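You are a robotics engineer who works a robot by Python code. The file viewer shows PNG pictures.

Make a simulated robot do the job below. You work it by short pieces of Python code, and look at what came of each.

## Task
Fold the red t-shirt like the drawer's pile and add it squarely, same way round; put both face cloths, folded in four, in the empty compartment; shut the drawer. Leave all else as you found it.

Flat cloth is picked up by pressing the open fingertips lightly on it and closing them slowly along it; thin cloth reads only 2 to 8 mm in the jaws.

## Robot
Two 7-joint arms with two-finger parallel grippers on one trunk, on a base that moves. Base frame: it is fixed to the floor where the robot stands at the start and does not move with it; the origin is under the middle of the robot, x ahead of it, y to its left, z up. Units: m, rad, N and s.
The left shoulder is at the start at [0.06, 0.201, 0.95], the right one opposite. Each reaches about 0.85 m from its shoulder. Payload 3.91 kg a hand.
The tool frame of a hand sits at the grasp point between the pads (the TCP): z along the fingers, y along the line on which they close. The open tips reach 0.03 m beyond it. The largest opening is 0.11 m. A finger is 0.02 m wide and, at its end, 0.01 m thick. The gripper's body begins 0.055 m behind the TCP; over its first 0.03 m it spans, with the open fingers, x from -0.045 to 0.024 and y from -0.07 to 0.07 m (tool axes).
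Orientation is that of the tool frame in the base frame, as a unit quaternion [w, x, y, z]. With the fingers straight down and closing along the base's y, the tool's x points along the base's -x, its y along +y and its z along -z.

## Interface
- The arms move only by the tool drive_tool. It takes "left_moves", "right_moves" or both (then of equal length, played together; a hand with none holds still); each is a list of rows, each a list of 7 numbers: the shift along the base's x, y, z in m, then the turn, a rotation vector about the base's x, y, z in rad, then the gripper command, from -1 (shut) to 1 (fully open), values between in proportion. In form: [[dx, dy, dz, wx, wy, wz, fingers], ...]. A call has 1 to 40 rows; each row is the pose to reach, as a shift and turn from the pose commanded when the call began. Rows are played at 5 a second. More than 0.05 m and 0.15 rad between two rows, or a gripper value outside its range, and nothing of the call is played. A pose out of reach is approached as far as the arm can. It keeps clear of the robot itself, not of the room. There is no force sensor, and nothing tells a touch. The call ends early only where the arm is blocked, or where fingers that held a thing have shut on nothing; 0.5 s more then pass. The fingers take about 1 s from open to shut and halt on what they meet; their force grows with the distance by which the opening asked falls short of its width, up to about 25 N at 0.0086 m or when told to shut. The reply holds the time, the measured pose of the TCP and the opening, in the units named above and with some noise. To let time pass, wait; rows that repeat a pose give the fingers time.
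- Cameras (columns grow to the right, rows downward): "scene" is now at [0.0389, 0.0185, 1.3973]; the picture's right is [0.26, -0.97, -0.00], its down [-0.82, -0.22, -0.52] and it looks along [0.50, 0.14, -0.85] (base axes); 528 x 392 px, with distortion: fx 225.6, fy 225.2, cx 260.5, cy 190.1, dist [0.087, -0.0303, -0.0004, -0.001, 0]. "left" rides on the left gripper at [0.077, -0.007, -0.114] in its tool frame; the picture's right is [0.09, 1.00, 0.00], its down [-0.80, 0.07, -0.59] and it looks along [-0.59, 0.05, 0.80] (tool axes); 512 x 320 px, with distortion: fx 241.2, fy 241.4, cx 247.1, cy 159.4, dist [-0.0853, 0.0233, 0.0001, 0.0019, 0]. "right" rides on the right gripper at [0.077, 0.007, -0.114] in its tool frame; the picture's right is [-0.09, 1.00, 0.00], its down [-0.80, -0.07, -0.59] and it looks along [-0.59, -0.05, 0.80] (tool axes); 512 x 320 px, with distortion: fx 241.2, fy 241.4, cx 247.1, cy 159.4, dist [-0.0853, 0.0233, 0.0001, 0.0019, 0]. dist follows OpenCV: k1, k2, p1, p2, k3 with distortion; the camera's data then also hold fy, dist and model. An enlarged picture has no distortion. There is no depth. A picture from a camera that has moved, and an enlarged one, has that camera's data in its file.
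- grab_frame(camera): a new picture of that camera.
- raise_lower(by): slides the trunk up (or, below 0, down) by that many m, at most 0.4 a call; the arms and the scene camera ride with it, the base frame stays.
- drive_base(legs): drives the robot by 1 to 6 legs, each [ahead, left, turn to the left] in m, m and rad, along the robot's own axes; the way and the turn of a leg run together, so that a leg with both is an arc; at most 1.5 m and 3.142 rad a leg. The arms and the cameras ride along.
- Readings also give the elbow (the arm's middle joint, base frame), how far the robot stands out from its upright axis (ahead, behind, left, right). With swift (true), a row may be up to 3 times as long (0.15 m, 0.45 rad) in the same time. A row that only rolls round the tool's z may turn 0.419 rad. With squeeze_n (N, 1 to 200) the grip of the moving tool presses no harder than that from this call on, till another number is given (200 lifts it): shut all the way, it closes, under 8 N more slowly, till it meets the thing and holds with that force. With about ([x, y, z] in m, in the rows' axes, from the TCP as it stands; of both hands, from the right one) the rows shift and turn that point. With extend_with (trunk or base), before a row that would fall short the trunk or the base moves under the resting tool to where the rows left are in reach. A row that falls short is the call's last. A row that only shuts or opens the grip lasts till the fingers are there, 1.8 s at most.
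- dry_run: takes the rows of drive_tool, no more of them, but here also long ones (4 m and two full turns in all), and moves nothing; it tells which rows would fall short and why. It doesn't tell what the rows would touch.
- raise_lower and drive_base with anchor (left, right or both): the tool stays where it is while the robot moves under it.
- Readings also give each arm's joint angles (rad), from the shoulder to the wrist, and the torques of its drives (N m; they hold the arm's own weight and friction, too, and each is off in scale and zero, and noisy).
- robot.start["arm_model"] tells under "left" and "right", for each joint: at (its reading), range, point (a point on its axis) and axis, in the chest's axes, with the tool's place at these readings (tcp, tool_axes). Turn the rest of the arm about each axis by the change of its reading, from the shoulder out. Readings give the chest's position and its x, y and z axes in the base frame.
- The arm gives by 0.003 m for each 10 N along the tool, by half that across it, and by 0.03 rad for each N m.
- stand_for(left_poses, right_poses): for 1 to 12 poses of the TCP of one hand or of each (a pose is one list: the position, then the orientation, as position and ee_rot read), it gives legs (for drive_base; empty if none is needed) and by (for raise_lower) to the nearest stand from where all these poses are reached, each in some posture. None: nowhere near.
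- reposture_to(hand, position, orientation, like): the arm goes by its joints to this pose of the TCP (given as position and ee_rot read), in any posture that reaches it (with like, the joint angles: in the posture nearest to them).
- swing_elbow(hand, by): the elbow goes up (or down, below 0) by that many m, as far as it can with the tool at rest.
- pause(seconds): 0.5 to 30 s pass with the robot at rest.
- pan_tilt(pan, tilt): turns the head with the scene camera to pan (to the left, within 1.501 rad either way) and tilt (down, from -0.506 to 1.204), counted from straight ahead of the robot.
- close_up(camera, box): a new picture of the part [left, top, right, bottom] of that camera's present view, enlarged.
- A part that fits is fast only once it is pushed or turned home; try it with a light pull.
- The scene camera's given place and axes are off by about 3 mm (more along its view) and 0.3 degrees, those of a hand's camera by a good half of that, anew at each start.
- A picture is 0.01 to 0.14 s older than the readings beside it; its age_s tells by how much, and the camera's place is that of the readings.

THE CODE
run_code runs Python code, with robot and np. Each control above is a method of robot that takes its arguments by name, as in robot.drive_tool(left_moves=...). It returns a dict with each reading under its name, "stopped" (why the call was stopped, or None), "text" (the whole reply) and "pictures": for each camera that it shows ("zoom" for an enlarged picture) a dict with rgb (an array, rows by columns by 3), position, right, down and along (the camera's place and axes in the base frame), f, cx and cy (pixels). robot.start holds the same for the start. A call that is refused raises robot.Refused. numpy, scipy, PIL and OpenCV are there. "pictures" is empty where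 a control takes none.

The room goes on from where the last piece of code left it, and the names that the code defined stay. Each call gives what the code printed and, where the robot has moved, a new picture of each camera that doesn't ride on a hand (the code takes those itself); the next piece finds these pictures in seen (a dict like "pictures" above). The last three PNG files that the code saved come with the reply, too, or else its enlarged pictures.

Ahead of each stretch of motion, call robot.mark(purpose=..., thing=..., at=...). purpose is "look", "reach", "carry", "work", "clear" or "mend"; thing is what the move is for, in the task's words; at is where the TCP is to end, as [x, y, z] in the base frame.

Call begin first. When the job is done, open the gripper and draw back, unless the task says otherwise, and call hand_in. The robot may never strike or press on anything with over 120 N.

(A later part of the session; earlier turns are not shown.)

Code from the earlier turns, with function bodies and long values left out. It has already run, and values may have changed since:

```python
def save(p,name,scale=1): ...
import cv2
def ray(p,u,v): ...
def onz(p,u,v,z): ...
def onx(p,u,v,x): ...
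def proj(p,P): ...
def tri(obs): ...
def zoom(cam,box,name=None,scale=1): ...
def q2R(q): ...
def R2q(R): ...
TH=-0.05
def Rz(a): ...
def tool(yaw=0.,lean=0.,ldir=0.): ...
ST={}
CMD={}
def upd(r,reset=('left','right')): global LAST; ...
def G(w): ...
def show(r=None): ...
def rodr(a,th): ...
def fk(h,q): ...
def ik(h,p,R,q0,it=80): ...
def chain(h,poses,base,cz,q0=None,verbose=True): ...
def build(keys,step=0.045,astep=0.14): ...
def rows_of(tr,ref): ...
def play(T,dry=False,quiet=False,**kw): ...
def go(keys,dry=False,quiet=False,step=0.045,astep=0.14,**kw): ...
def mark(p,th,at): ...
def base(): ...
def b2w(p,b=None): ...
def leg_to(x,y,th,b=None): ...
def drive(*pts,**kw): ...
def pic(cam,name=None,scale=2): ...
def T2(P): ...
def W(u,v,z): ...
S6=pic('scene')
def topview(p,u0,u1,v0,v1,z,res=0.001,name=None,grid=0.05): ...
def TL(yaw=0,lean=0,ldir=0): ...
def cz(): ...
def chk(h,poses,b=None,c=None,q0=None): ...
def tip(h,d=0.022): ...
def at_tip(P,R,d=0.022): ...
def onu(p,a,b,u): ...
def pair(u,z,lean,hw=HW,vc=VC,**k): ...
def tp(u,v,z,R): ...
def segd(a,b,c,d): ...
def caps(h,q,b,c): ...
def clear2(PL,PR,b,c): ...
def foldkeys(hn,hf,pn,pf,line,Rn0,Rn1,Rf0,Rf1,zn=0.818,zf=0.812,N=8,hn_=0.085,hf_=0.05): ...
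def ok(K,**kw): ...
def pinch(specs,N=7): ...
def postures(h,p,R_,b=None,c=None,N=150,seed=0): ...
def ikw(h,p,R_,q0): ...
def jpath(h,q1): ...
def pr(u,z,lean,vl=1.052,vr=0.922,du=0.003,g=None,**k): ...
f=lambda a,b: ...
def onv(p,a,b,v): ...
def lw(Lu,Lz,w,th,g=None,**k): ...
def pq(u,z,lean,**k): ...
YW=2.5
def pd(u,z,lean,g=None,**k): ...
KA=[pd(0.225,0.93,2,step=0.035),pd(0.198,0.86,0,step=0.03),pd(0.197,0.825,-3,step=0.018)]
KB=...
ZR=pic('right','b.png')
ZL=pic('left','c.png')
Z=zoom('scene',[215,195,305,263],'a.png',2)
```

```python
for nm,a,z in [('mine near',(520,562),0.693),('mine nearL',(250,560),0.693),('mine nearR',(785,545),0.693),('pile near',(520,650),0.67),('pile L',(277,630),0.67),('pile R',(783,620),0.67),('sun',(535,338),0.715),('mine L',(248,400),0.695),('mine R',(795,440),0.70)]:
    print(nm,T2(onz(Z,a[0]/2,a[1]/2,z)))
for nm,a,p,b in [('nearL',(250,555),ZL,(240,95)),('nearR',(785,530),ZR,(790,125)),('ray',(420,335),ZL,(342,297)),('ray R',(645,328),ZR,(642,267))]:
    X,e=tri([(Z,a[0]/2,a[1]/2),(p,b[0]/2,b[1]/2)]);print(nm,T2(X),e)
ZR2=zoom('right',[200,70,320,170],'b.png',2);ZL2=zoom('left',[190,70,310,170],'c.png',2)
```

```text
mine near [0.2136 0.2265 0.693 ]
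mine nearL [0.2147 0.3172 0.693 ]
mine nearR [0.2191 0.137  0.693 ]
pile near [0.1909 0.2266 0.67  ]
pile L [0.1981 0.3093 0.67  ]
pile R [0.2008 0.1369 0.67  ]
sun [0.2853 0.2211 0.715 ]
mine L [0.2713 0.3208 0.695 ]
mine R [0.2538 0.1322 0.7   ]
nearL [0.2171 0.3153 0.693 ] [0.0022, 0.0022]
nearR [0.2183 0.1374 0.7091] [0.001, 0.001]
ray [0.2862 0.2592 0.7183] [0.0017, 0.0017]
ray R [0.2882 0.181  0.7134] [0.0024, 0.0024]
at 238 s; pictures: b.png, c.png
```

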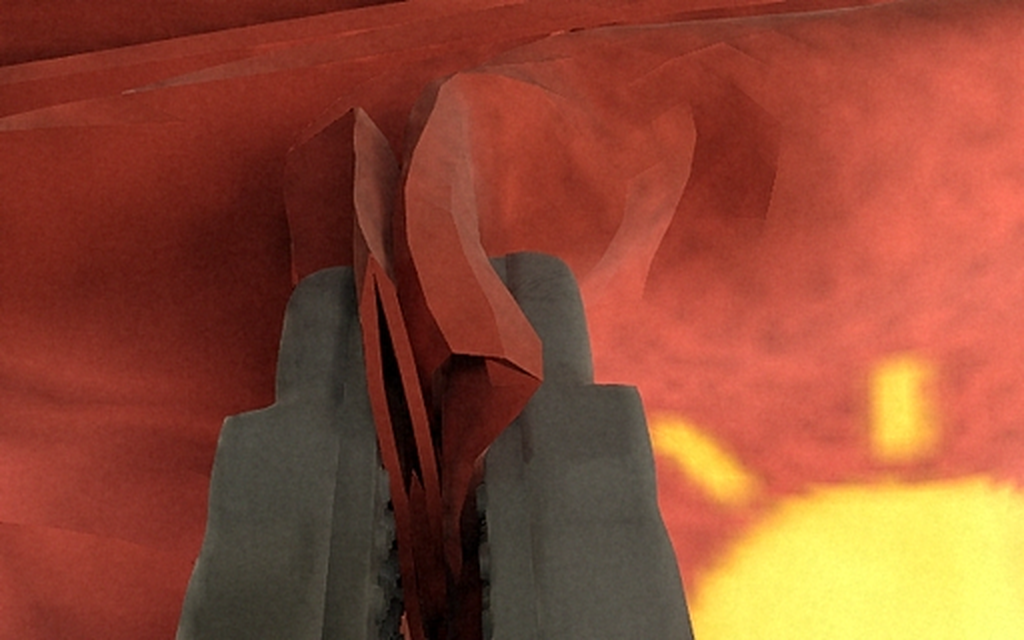

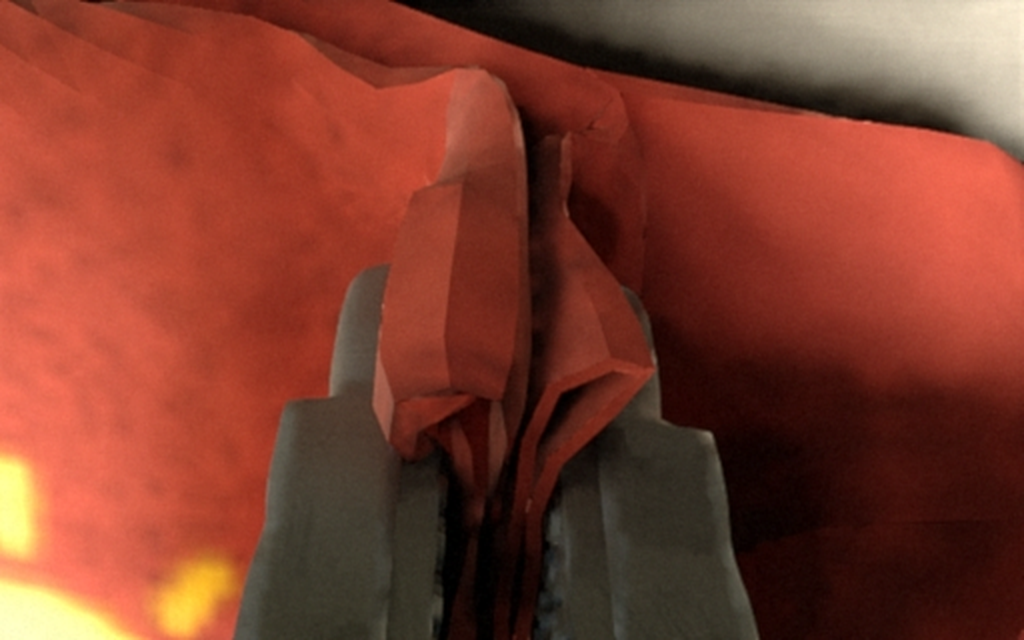

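```python
mark('mend','red t-shirt',W(0.33,0.163,0.727))
K=[pd(0.330,0.735,-27,step=0.02),pd(0.306,0.735,-29,step=0.012),pd(0.315,0.70,-27,step=0.018)]
if ok(K):
    go(K)
    ZR=pic('right','b.png');ZL=pic('left','c.png')
    Z=zoom('scene',[215,195,305,263],'a.png',2)
```

```text
DRY 6 rows: every row is in reach
t 240.3 stopped None base [-0.1156, 0.2325, -0.055] chest z 1.1005
  left [0.3398, 0.2711, 0.7283] z-axis [-0.46  0.   -0.89] w 0.0086 q [0.257, 1.557, 0.667, 1.197, -1.021, 1.318, -0.752] elb [0.284, 0.492, 1.076]
  right [0.3389, 0.1468, 0.7283] z-axis [-0.46  0.   -0.89] w 0.0074 q [-0.401, 1.513, -0.452, 1.143, 0.272, 1.101, -1.494] elb [0.248, 0.125, 1.164]
at 243 s; pictures: scene, b.png, c.png, a.png
```

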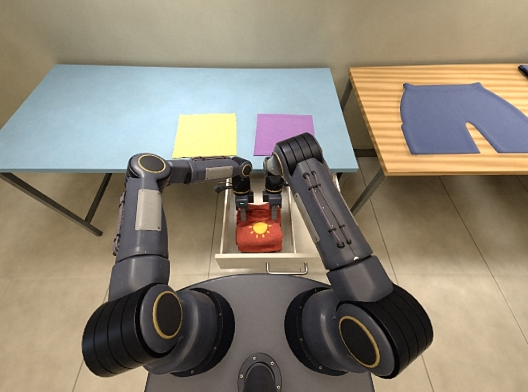

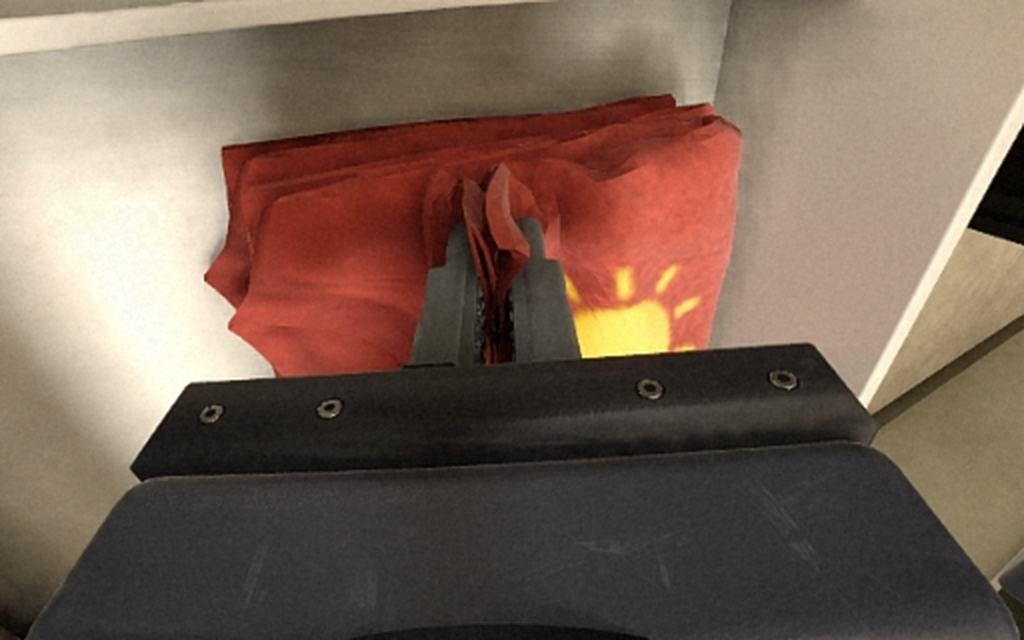

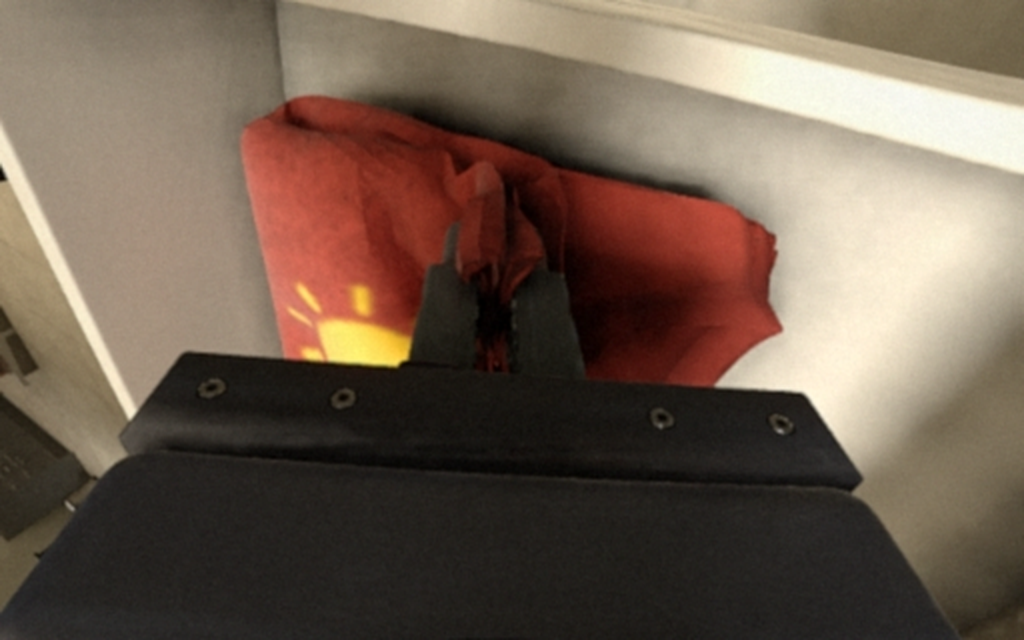

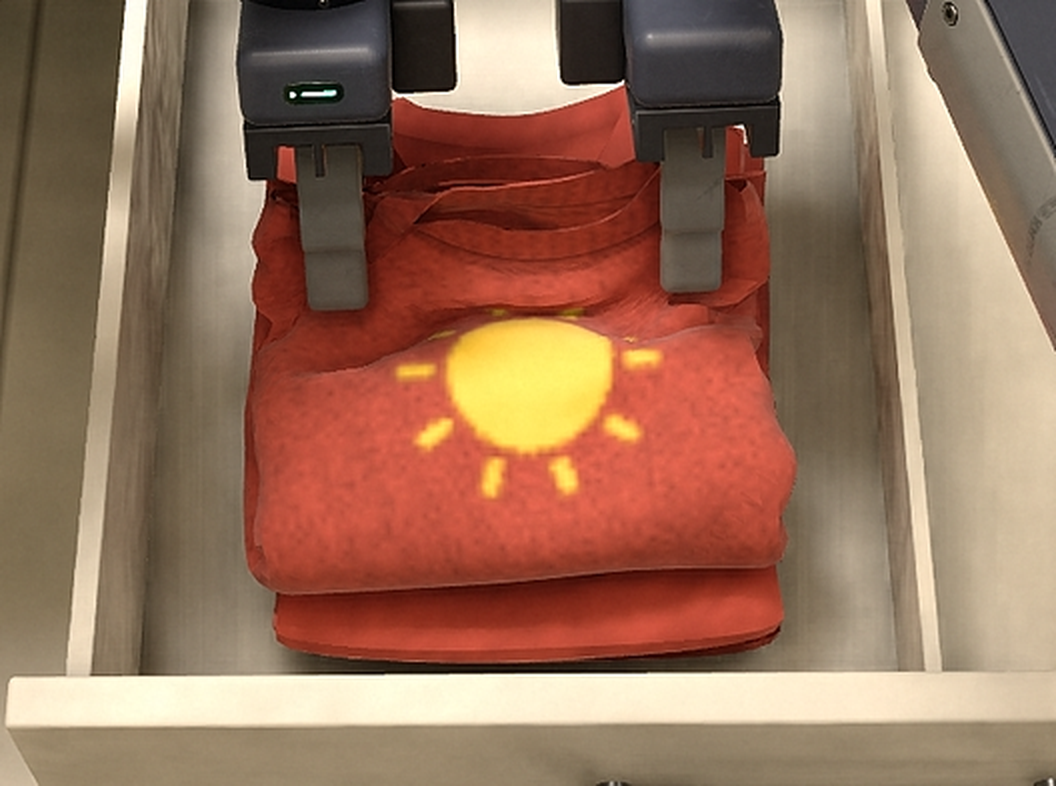

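```python
KA=[pd(0.318,0.745,-26,step=0.025),pd(0.28,0.80,-22,step=0.028),pd(0.235,0.828,-20,step=0.028),pd(0.206,0.824,-19,step=0.016)]
KB=[pd(0.205,0.81,-19),pd(0.207,0.799,-20)]+[pd(0.197+0.124*np.sin(a),0.699+0.100*np.cos(a),-20-7*a/(np.pi/2)) for a in np.radians([13,24,35,46,57,68,79,90])]
if ok(KA+KB):
    go(KA,quiet=True)
    ZR=pic('right','b.png');ZL=pic('left','c.png')
```

```text
DRY 19 rows: every row is in reach
at 249 s; pictures: scene, b.png, c.png
```

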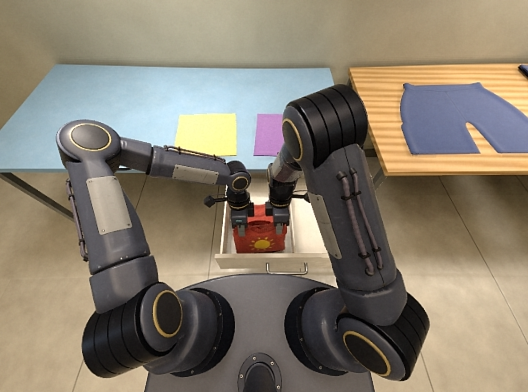

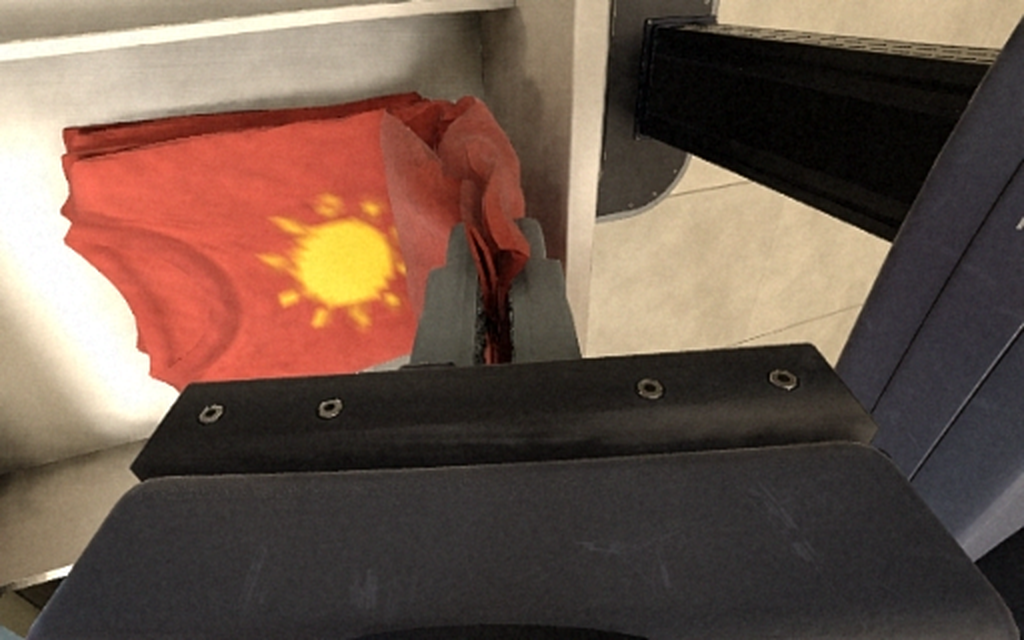

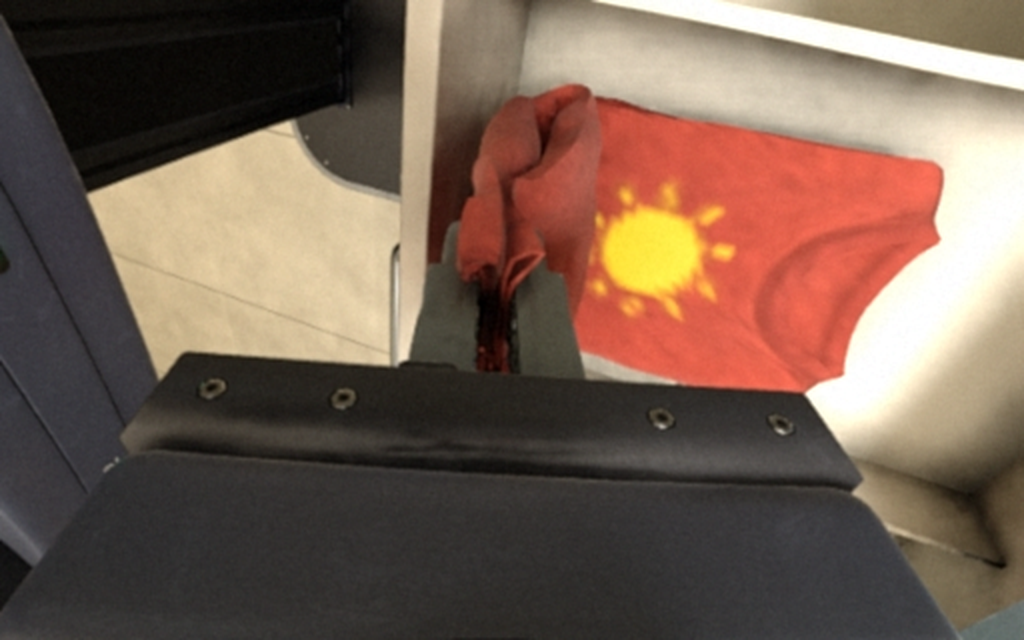

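```python
print([onv(ZL,a/2,b/2,0.312).round(3) for a,b in [(515,100),(560,88),(595,95)]],[onv(ZR,a/2,b/2,0.135).round(3) for a,b in [(475,98),(430,102),(388,112)]])
go(KB)
ZR=pic('right','b.png');ZL=pic('left','c.png')
Z=zoom('scene',[215,195,305,263],'a.png',2)
```

```text
[array([0.182, 0.312, 0.744]), array([0.192, 0.312, 0.696]), array([0.21 , 0.312, 0.695])] [array([0.171, 0.135, 0.689]), array([0.196, 0.135, 0.684]), array([0.221, 0.135, 0.696])]
t 251.9 stopped None base [-0.1156, 0.2326, -0.055] chest z 1.1006
  left [0.3461, 0.2706, 0.7264] z-axis [-0.45  0.   -0.89] w 0.0086 q [0.25, 1.567, 0.668, 1.166, -1.021, 1.325, -0.77] elb [0.285, 0.489, 1.073]
  right [0.3456, 0.1464, 0.7274] z-axis [-0.46  0.   -0.89] w 0.0074 q [-0.389, 1.522, -0.447, 1.11, 0.26, 1.115, -1.485] elb [0.25, 0.123, 1.16]
at 255 s; pictures: scene, b.png, c.png, a.png
```

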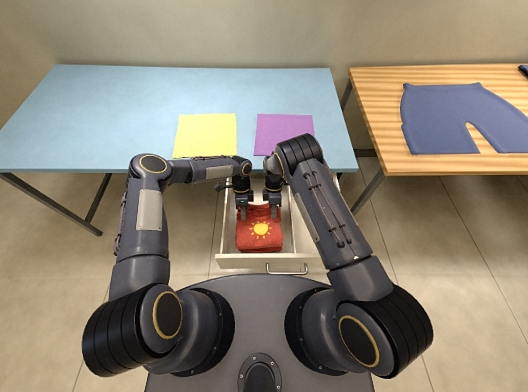

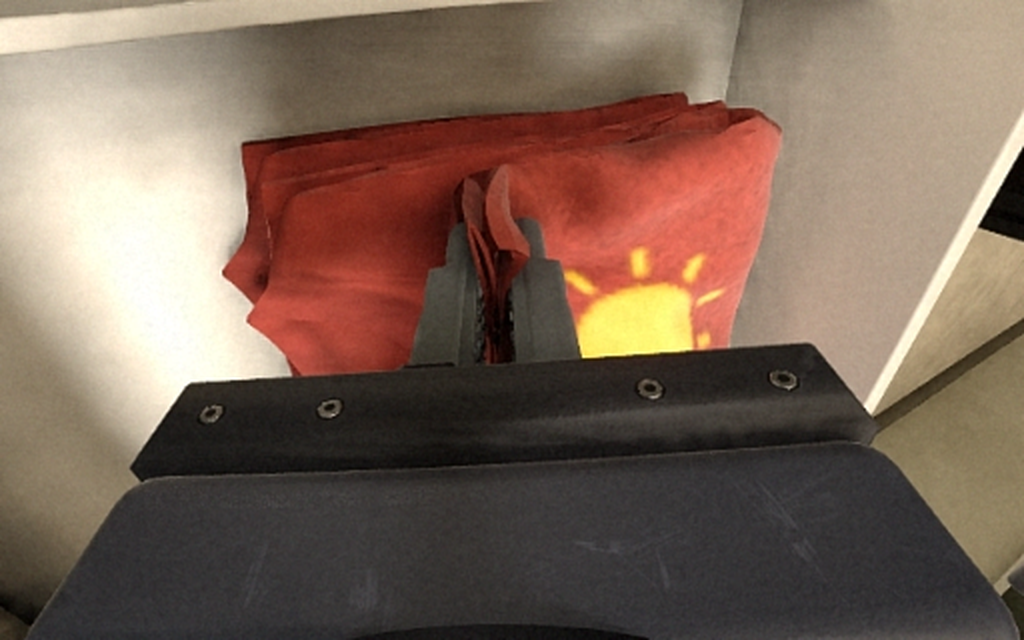

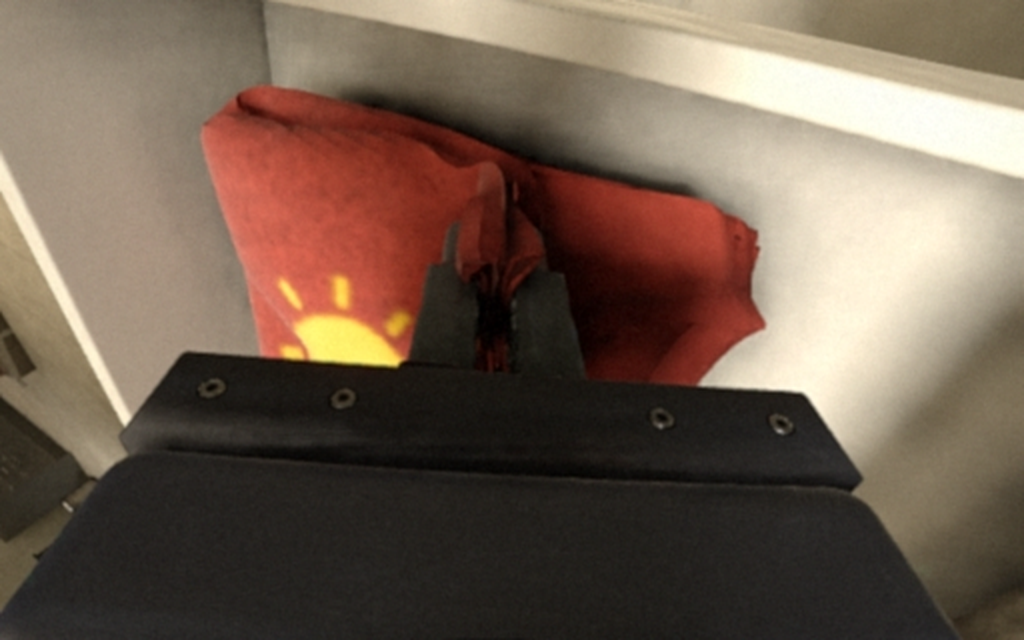

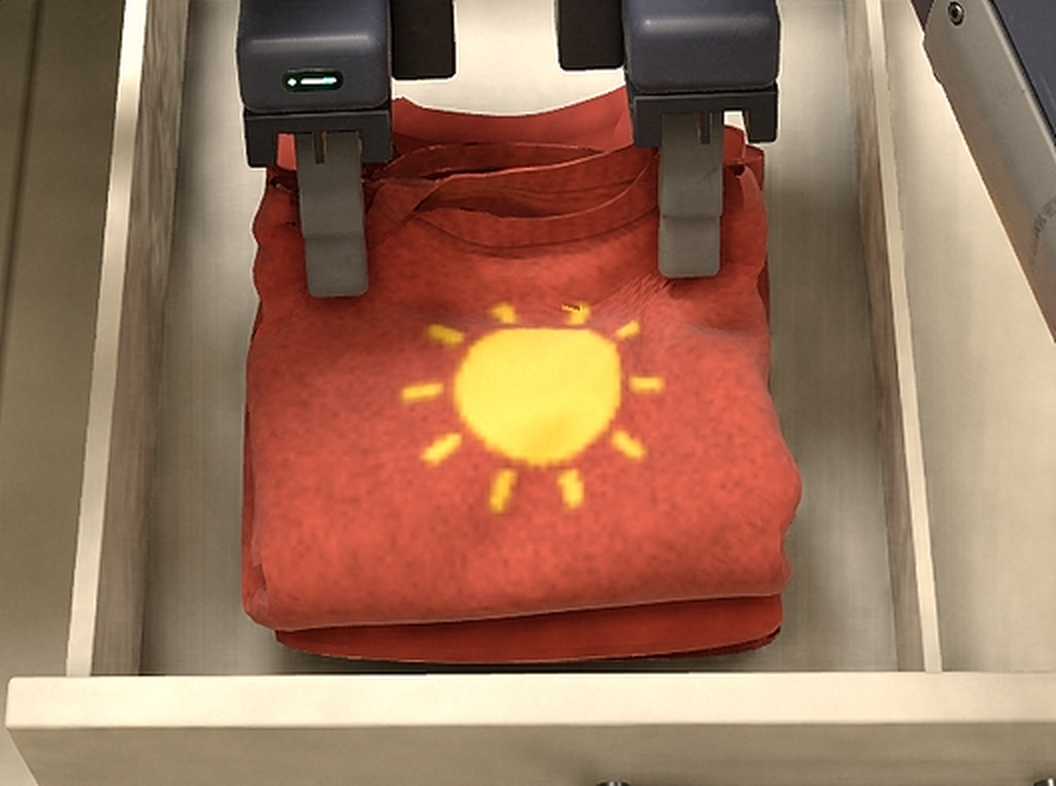

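```python
mark('clear','red t-shirt',W(0.38,0.10,0.9))
g_=G(0.028)
K=[pd(0.324,0.701,-26,g=g_),pd(0.348,0.711,-20,g=g_,step=0.014),pd(0.382,0.717,-8,g=g_,step=0.014),pd(0.402,0.728,0,g=g_,step=0.014),pd(0.40,0.79,0,g=g_,step=0.03),
   dict(left=tp(0.40,0.37,0.88,TL(-90)),right=tp(0.40,0.085,0.88,TL(90)))]
if ok(K):
    go(K)
    ZR=pic('right','b.png');ZL=pic('left','c.png')
    Z=zoom('scene',[215,190,305,258],'a.png',2)
```

```text
DRY 14 rows: every row is in reach
t 258.8 stopped None base [-0.1156, 0.2325, -0.055] chest z 1.1009
  left [0.418, 0.3498, 0.9098] z-axis [-0. -0. -1.] w 0.0277 q [0.368, 1.014, 0.777, 1.532, -1.117, 1.182, -0.75] elb [0.229, 0.571, 1.234]
  right [0.4033, 0.0635, 0.91] z-axis [ 0.  0. -1.] w 0.0284 q [-0.531, 0.962, -0.618, 1.525, 0.209, 0.81, -1.59] elb [0.174, 0.078, 1.331]
at 259 s; pictures: scene, b.png, c.png, a.png
```

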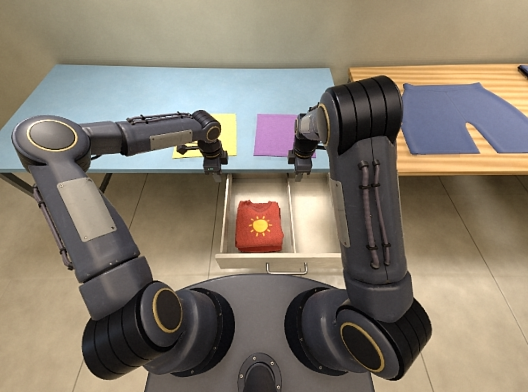

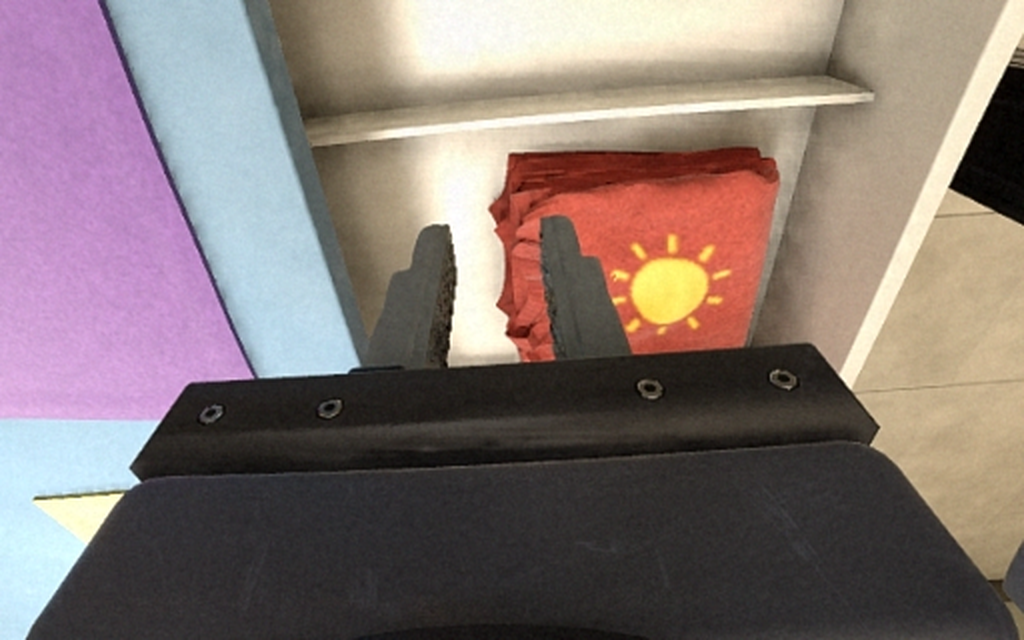

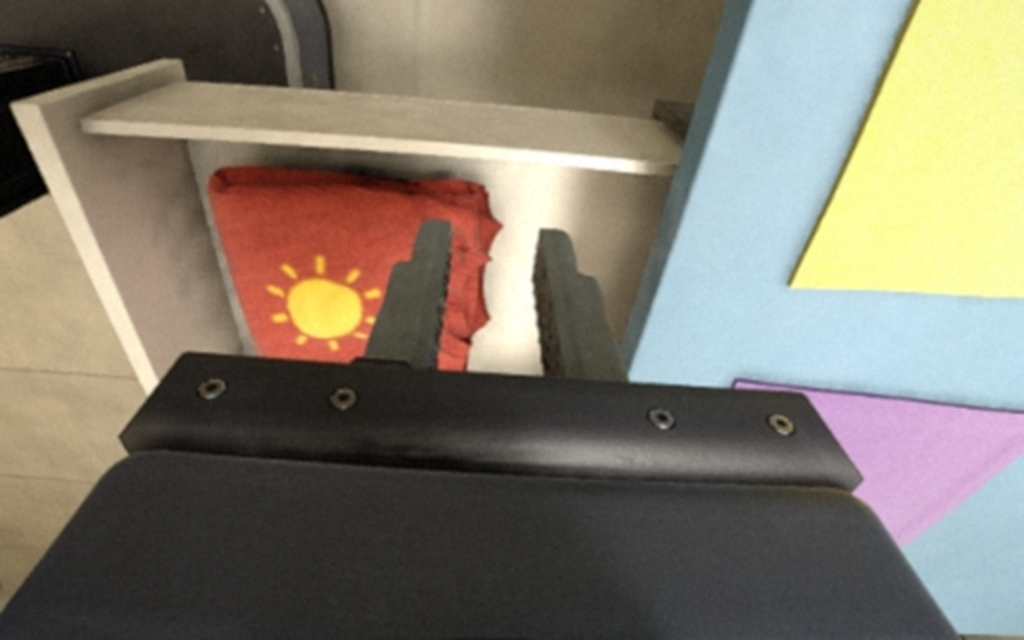

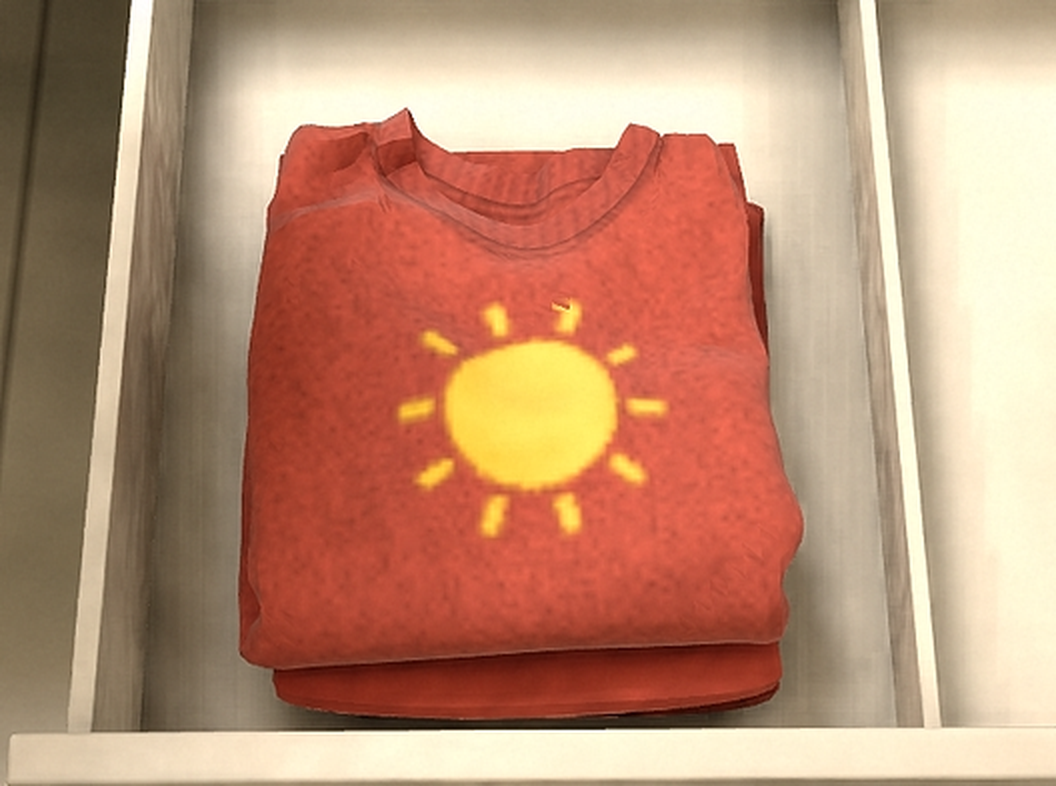

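```python
ZR2=zoom('right',[225,60,405,180],'b.png',2);ZL2=zoom('left',[90,70,270,190],'c.png',2)
print('sun',[ (T2(X),e) for X,e in [tri([(ZL,325/2,308/2),(ZR,669/2,290/2),(Z,530/2,415/2)])]])
for nm,a,z in [('near',(520,655),0.693),('nearL',(243,655),0.693),('nearR',(785,635),0.693),('neckL',(407,110),0.70),('neckR',(635,125),0.70),('farL',(300,128),0.70),('farR',(710,135),0.70),('L',(250,400),0.70),('R',(768,400),0.70)]:
    print(nm,T2(onz(Z,a[0]/2,a[1]/2,z)))
S7=pic('scene')
Y=[T2(onz(S6,*uv,0.803)) for uv in [(373,251),(349,190),(415,187),(453,248)]];print(Y)
```

```text
sun [(array([0.278 , 0.2202, 0.7163]), [0.0024, 0.0022, 0.0026])]
near [0.2014 0.2265 0.693 ]
nearL [0.2018 0.3191 0.693 ]
nearR [0.2079 0.1374 0.693 ]
neckL [0.4081 0.2684 0.7   ]
neckR [0.4013 0.1832 0.7   ]
farL [0.4006 0.3082 0.7   ]
farR [0.3969 0.1553 0.7   ]
L [0.2909 0.3209 0.7   ]
R [0.2901 0.1394 0.7   ]
[array([0.5574, 0.5947, 0.803 ]), array([0.8259, 0.6112, 0.803 ]), array([0.8435, 0.3388, 0.803 ]), array([0.5747, 0.3255, 0.803 ])]
at 259 s; pictures: b.png, c.png
```

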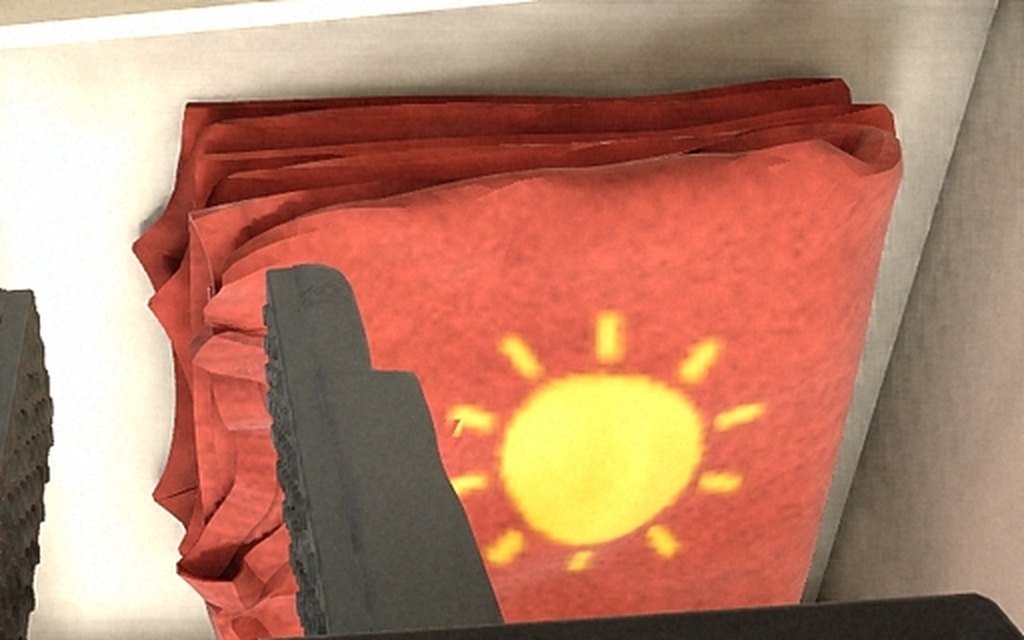

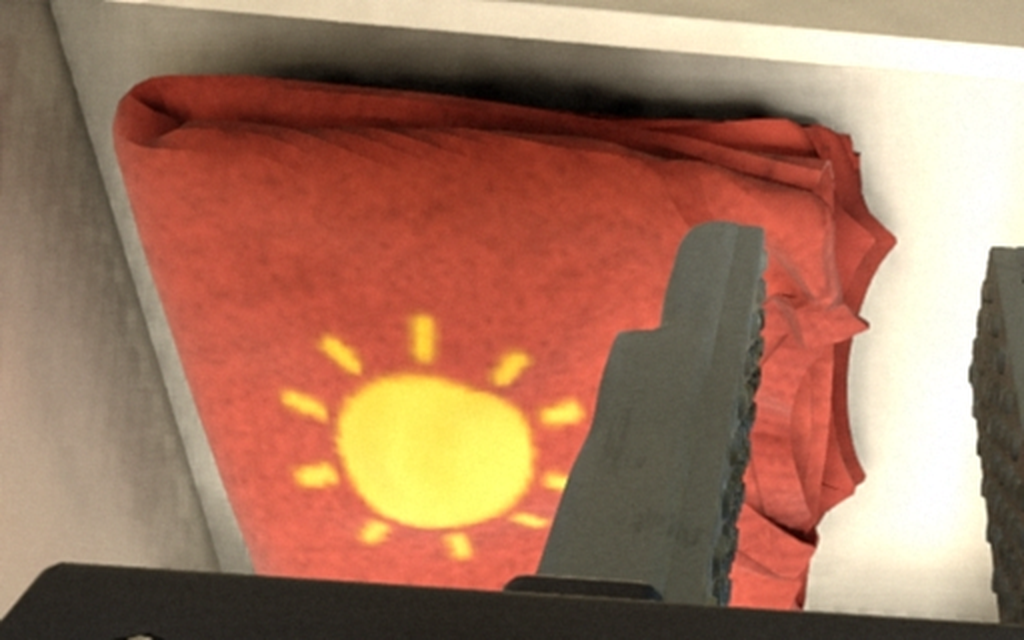

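```python
mark('reach','yellow face cloth',W(0.58,0.345,0.83))
B=W(-0.07,0.46,0)
drive((B[0],B[1],TH))
def corners(p,col,z=0.803,box=(0.44,0.90,-0.10,0.68)):
    res=0.001;im=topview(p,*box,z,res=res,grid=0).astype(int)
    if col=='y': m=(im[...,0]>170)&(im[...,1]>160)&(im[...,0]-im[...,2]>45)
    else: m=(im[...,0]-im[...,1]>25)&(im[...,2]-im[...,1]>25)
    cs,_=cv2.findContours(m.astype(np.uint8),cv2.RETR_EXTERNAL,cv2.CHAIN_APPROX_NONE);c=max(cs,key=cv2.contourArea)[:,0,:]
    P=np.c_[box[1]-c[:,1]*res,box[3]-c[:,0]*res]
    return {k:P[np.argmax(P@np.array(d))].round(4) for k,d in dict(nl=(-1,1),nr=(-1,-1),fl=(1,1),fr=(1,-1)).items()}
Z=zoom('scene',[195,105,325,203],'a.png',2)
print(corners(Z,'y'))
```

```text
t 260.9 stopped None base [-0.0503, 0.4626, -0.046] chest z 1.1009
  left [0.4867, 0.5823, 0.9096] z-axis [ 0.  0. -1.] w 0.0277 q [0.368, 1.012, 0.775, 1.532, -1.117, 1.183, -0.75] elb [0.296, 0.802, 1.234]
  right [0.4733, 0.2963, 0.91] z-axis [ 0.  0. -1.] w 0.0284 q [-0.532, 0.963, -0.618, 1.524, 0.209, 0.81, -1.588] elb [0.244, 0.309, 1.331]
{'nl': array([0.555, 0.595]), 'nr': array([0.573, 0.326]), 'fl': array([0.824, 0.611]), 'fr': array([0.841, 0.344])}
at 261 s; pictures: scene, a.png
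```

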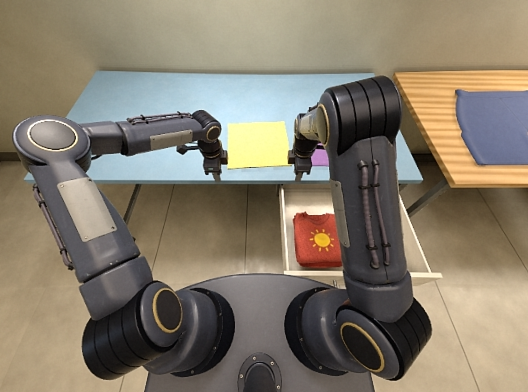

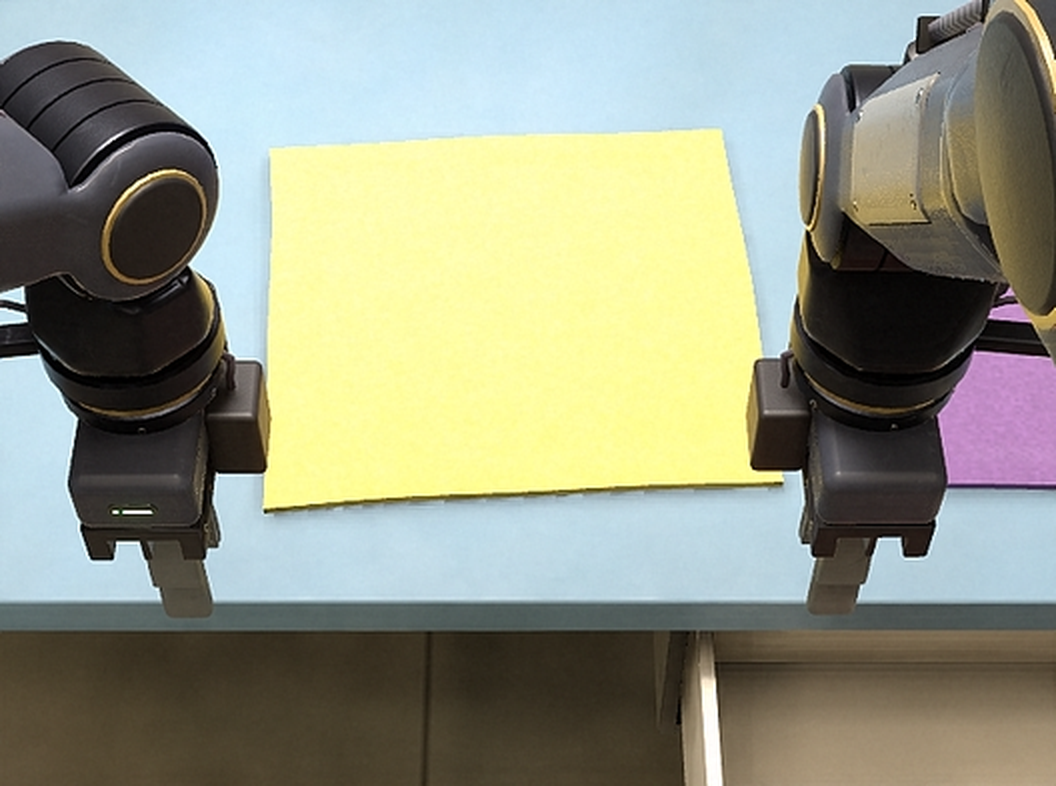

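```python
def scoop(specs,w0=0.044,th0=4,th1=14,N=7,zin=0.8015):
    """specs: hand -> (u,v of the inner fingertip, inward direction in deg, side (+90/-90) of the tool's yaw)"""
    def c(h,w,th,dz=0):
        u,v,al,sd=specs[h];a=np.radians(th);d=np.array([np.cos(np.radians(al)),np.sin(np.radians(al))])
        p=np.array([u,v])-d*w/2*np.cos(a)
        return tp(p[0],p[1],zin-w/2*np.sin(a)+dz,TL(al+sd,th,al))
    hov={h:c(h,w0,th0,0.05)+(G(w0),) for h in specs}
    K=[{h:c(h,w0,th0,0.014) for h in specs},dict(n=2,**{h:c(h,w0,th0) for h in specs})]
    for i in range(1,N+2):
        s=max(0,i-1)/N
        K.append({h:c(h,max(0.005,w0*(1-s)),th0+(th1-th0)*s**2)+(G(w0*max(0,1-i/N)),) for h in specs})
    return hov,K
hov,K=scoop({'left':(0.560+0.028,0.566,3.7,-90),'right':(0.574+0.028,0.353,3.7,90)})
if ok([hov]+K):
    go([hov],quiet=True)
    ZR=zoom('right',[110,10,390,185],'b.png',2)
    ZL=zoom('left',[110,10,390,185],'c.png',2)
```

```text
DRY 14 rows: every row is in reach
at 262 s; pictures: scene, b.png, c.png
```

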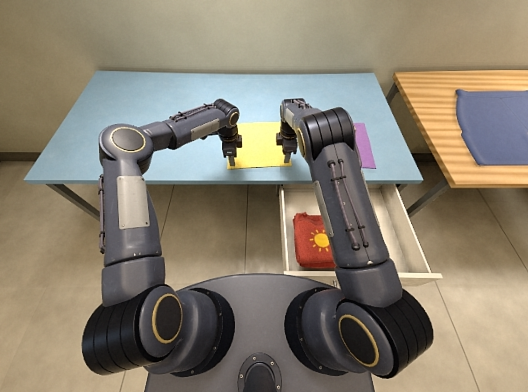

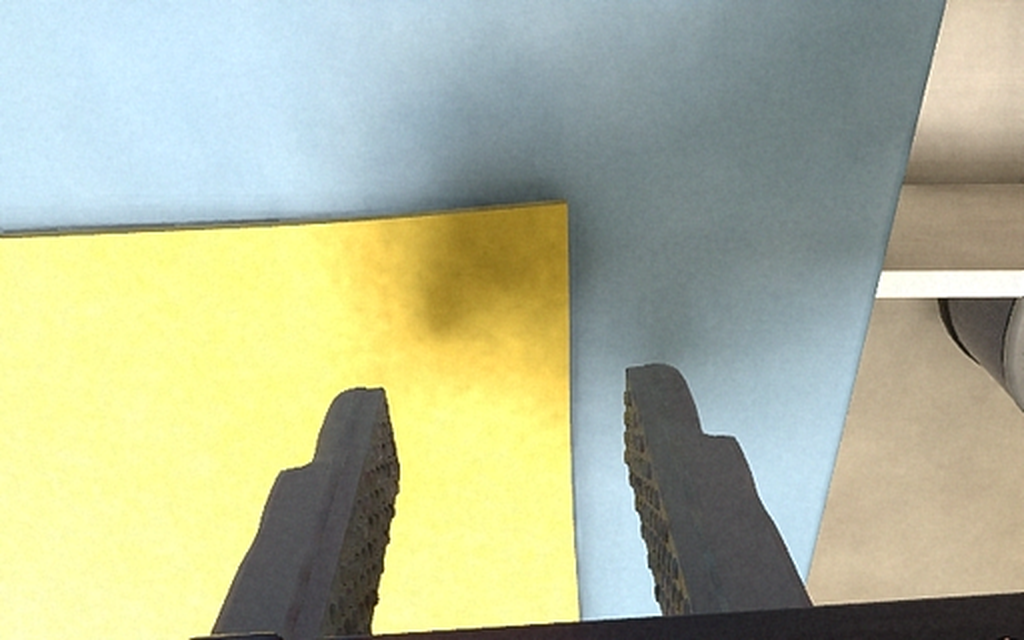

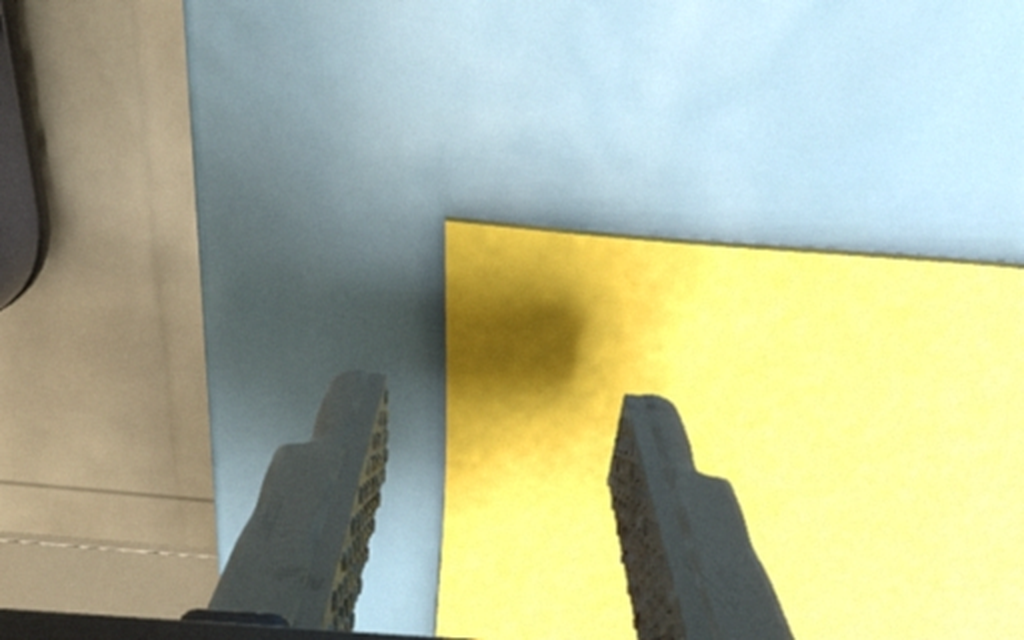

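```python
print([T2(onz(ZR,a/2,b/2,0.803)).round(4) for a,b in [(567,204),(570,320)]],[T2(onz(ZL,a/2,b/2,0.803)).round(4) for a,b in [(445,221),(446,330)]])
go(K)
print(T2(ST['left'][0]-CMD['left'][0]),T2(ST['right'][0]-CMD['right'][0]))
ZR=zoom('right',[110,10,390,185],'b.png',2)
ZL=zoom('left',[110,10,390,185],'c.png',2)
```

```text
[array([0.5679, 0.3208, 0.803 ]), array([0.5667, 0.3469, 0.803 ])] [array([0.5532, 0.5885, 0.803 ]), array([0.5561, 0.5637, 0.803 ])]
t 265.2 stopped None base [-0.0504, 0.4627, -0.046] chest z 1.1013
  left [0.6037, 0.5344, 0.8329] z-axis [ 0.24  0.   -0.97] w 0.007 q [0.185, 1.311, 0.63, 1.121, -1.314, 0.977, -0.705] elb [0.346, 0.727, 1.162]
  right [0.607, 0.322, 0.8324] z-axis [ 0.24  0.   -0.97] w 0.0076 q [-0.368, 1.314, -0.541, 1.04, 0.229, 0.677, -1.583] elb [0.31, 0.321, 1.223]
[-0.0021 -0.0015  0.0029] [-0.0022 -0.0004  0.0024]
at 265 s; pictures: scene, b.png, c.png
```

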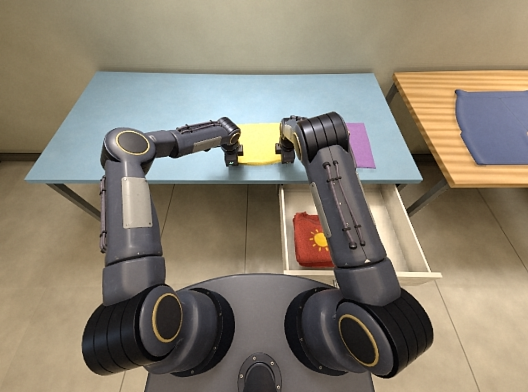

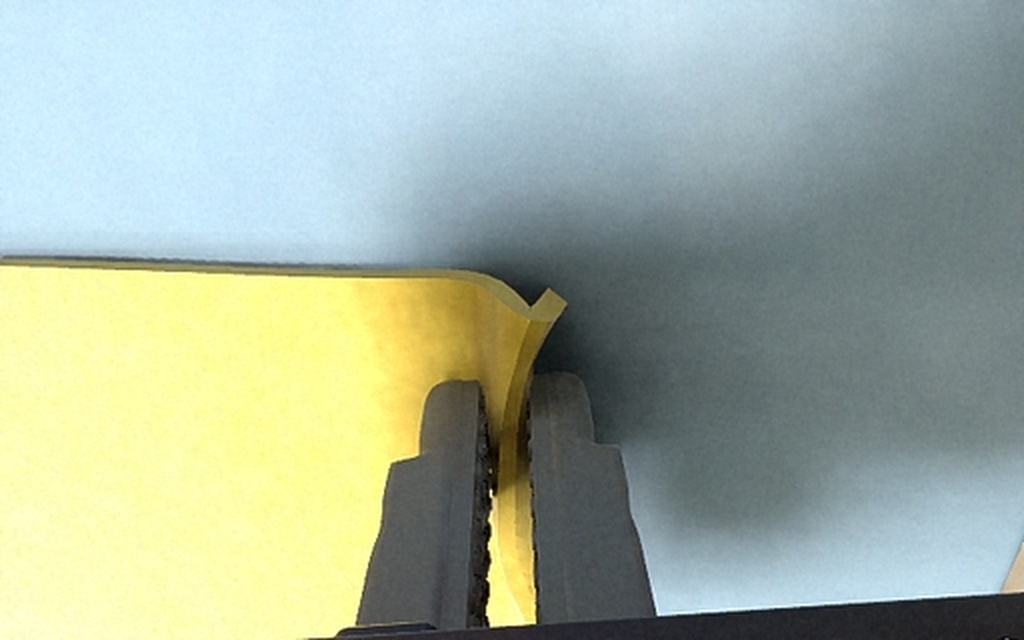

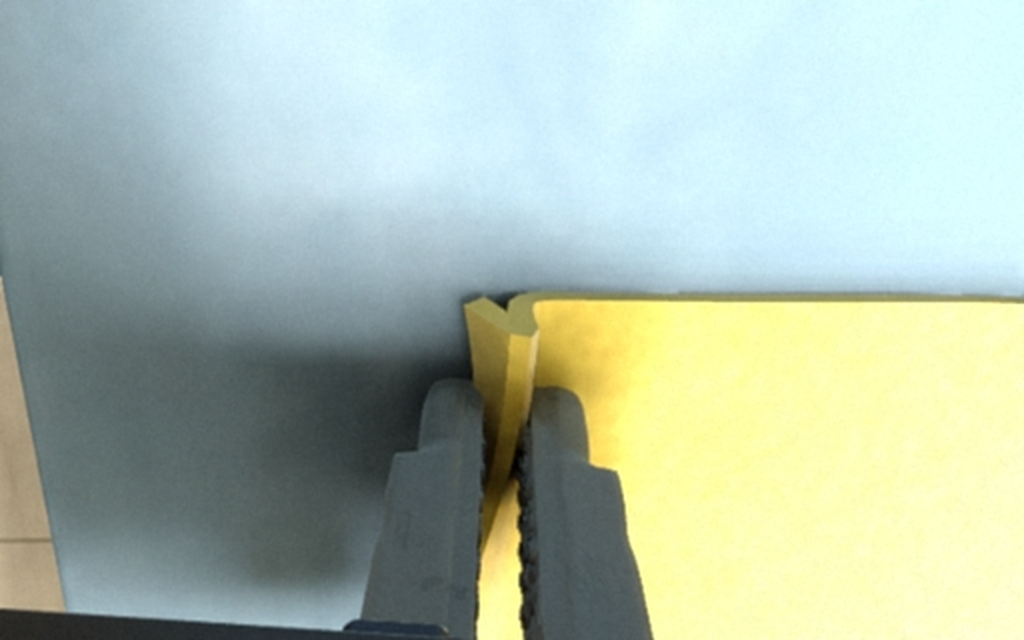

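```python
def pc(u,z,lean,vc,hw,yaw=0,g=None,**k):
    s,c_=np.sin(np.radians(yaw))*hw,np.cos(np.radians(yaw))*hw
    a=tp(u-s,vc+c_,z,TL(-90+yaw,lean,yaw));b=tp(u+s,vc-c_,z,TL(90+yaw,lean,yaw))
    if g is not None: a+=(g,);b+=(g,)
    return dict(left=a,right=b,**k)
vc,hw=0.4595,0.1068
mark('work','yellow face cloth',W(0.59,0.353,0.845))
K=[pc(0.582,0.816,14,vc,hw,3.2),pc(0.49,0.835,14,vc-0.002,hw,0.5,step=0.028),pc(0.445,0.87,10,vc-0.002,hw,0,step=0.025),pc(0.46,0.90,5,vc-0.002,hw,0,step=0.025),pc(0.515,0.895,0,vc-0.002,hw,0,step=0.025)]
if ok(K):
    go(K)
    ZR=pic('right','b.png');ZL=pic('left','c.png')
    Z=zoom('scene',[195,115,325,213],'a.png',2)
```

```text
DRY 13 rows: every row is in reach
t 268.3 stopped None base [-0.0503, 0.4627, -0.046] chest z 1.1013
  left [0.5421, 0.5381, 0.925] z-axis [ 0. -0. -1.] w 0.0042 q [0.197, 1.122, 0.74, 1.229, -1.063, 1.281, -0.843] elb [0.325, 0.749, 1.219]
  right [0.5316, 0.3244, 0.9252] z-axis [ 0.01 -0.   -1.  ] w 0.0043 q [-0.515, 1.082, -0.618, 1.229, 0.23, 0.991, -1.527] elb [0.265, 0.326, 1.301]
at 269 s; pictures: scene, b.png, c.png, a.png
```

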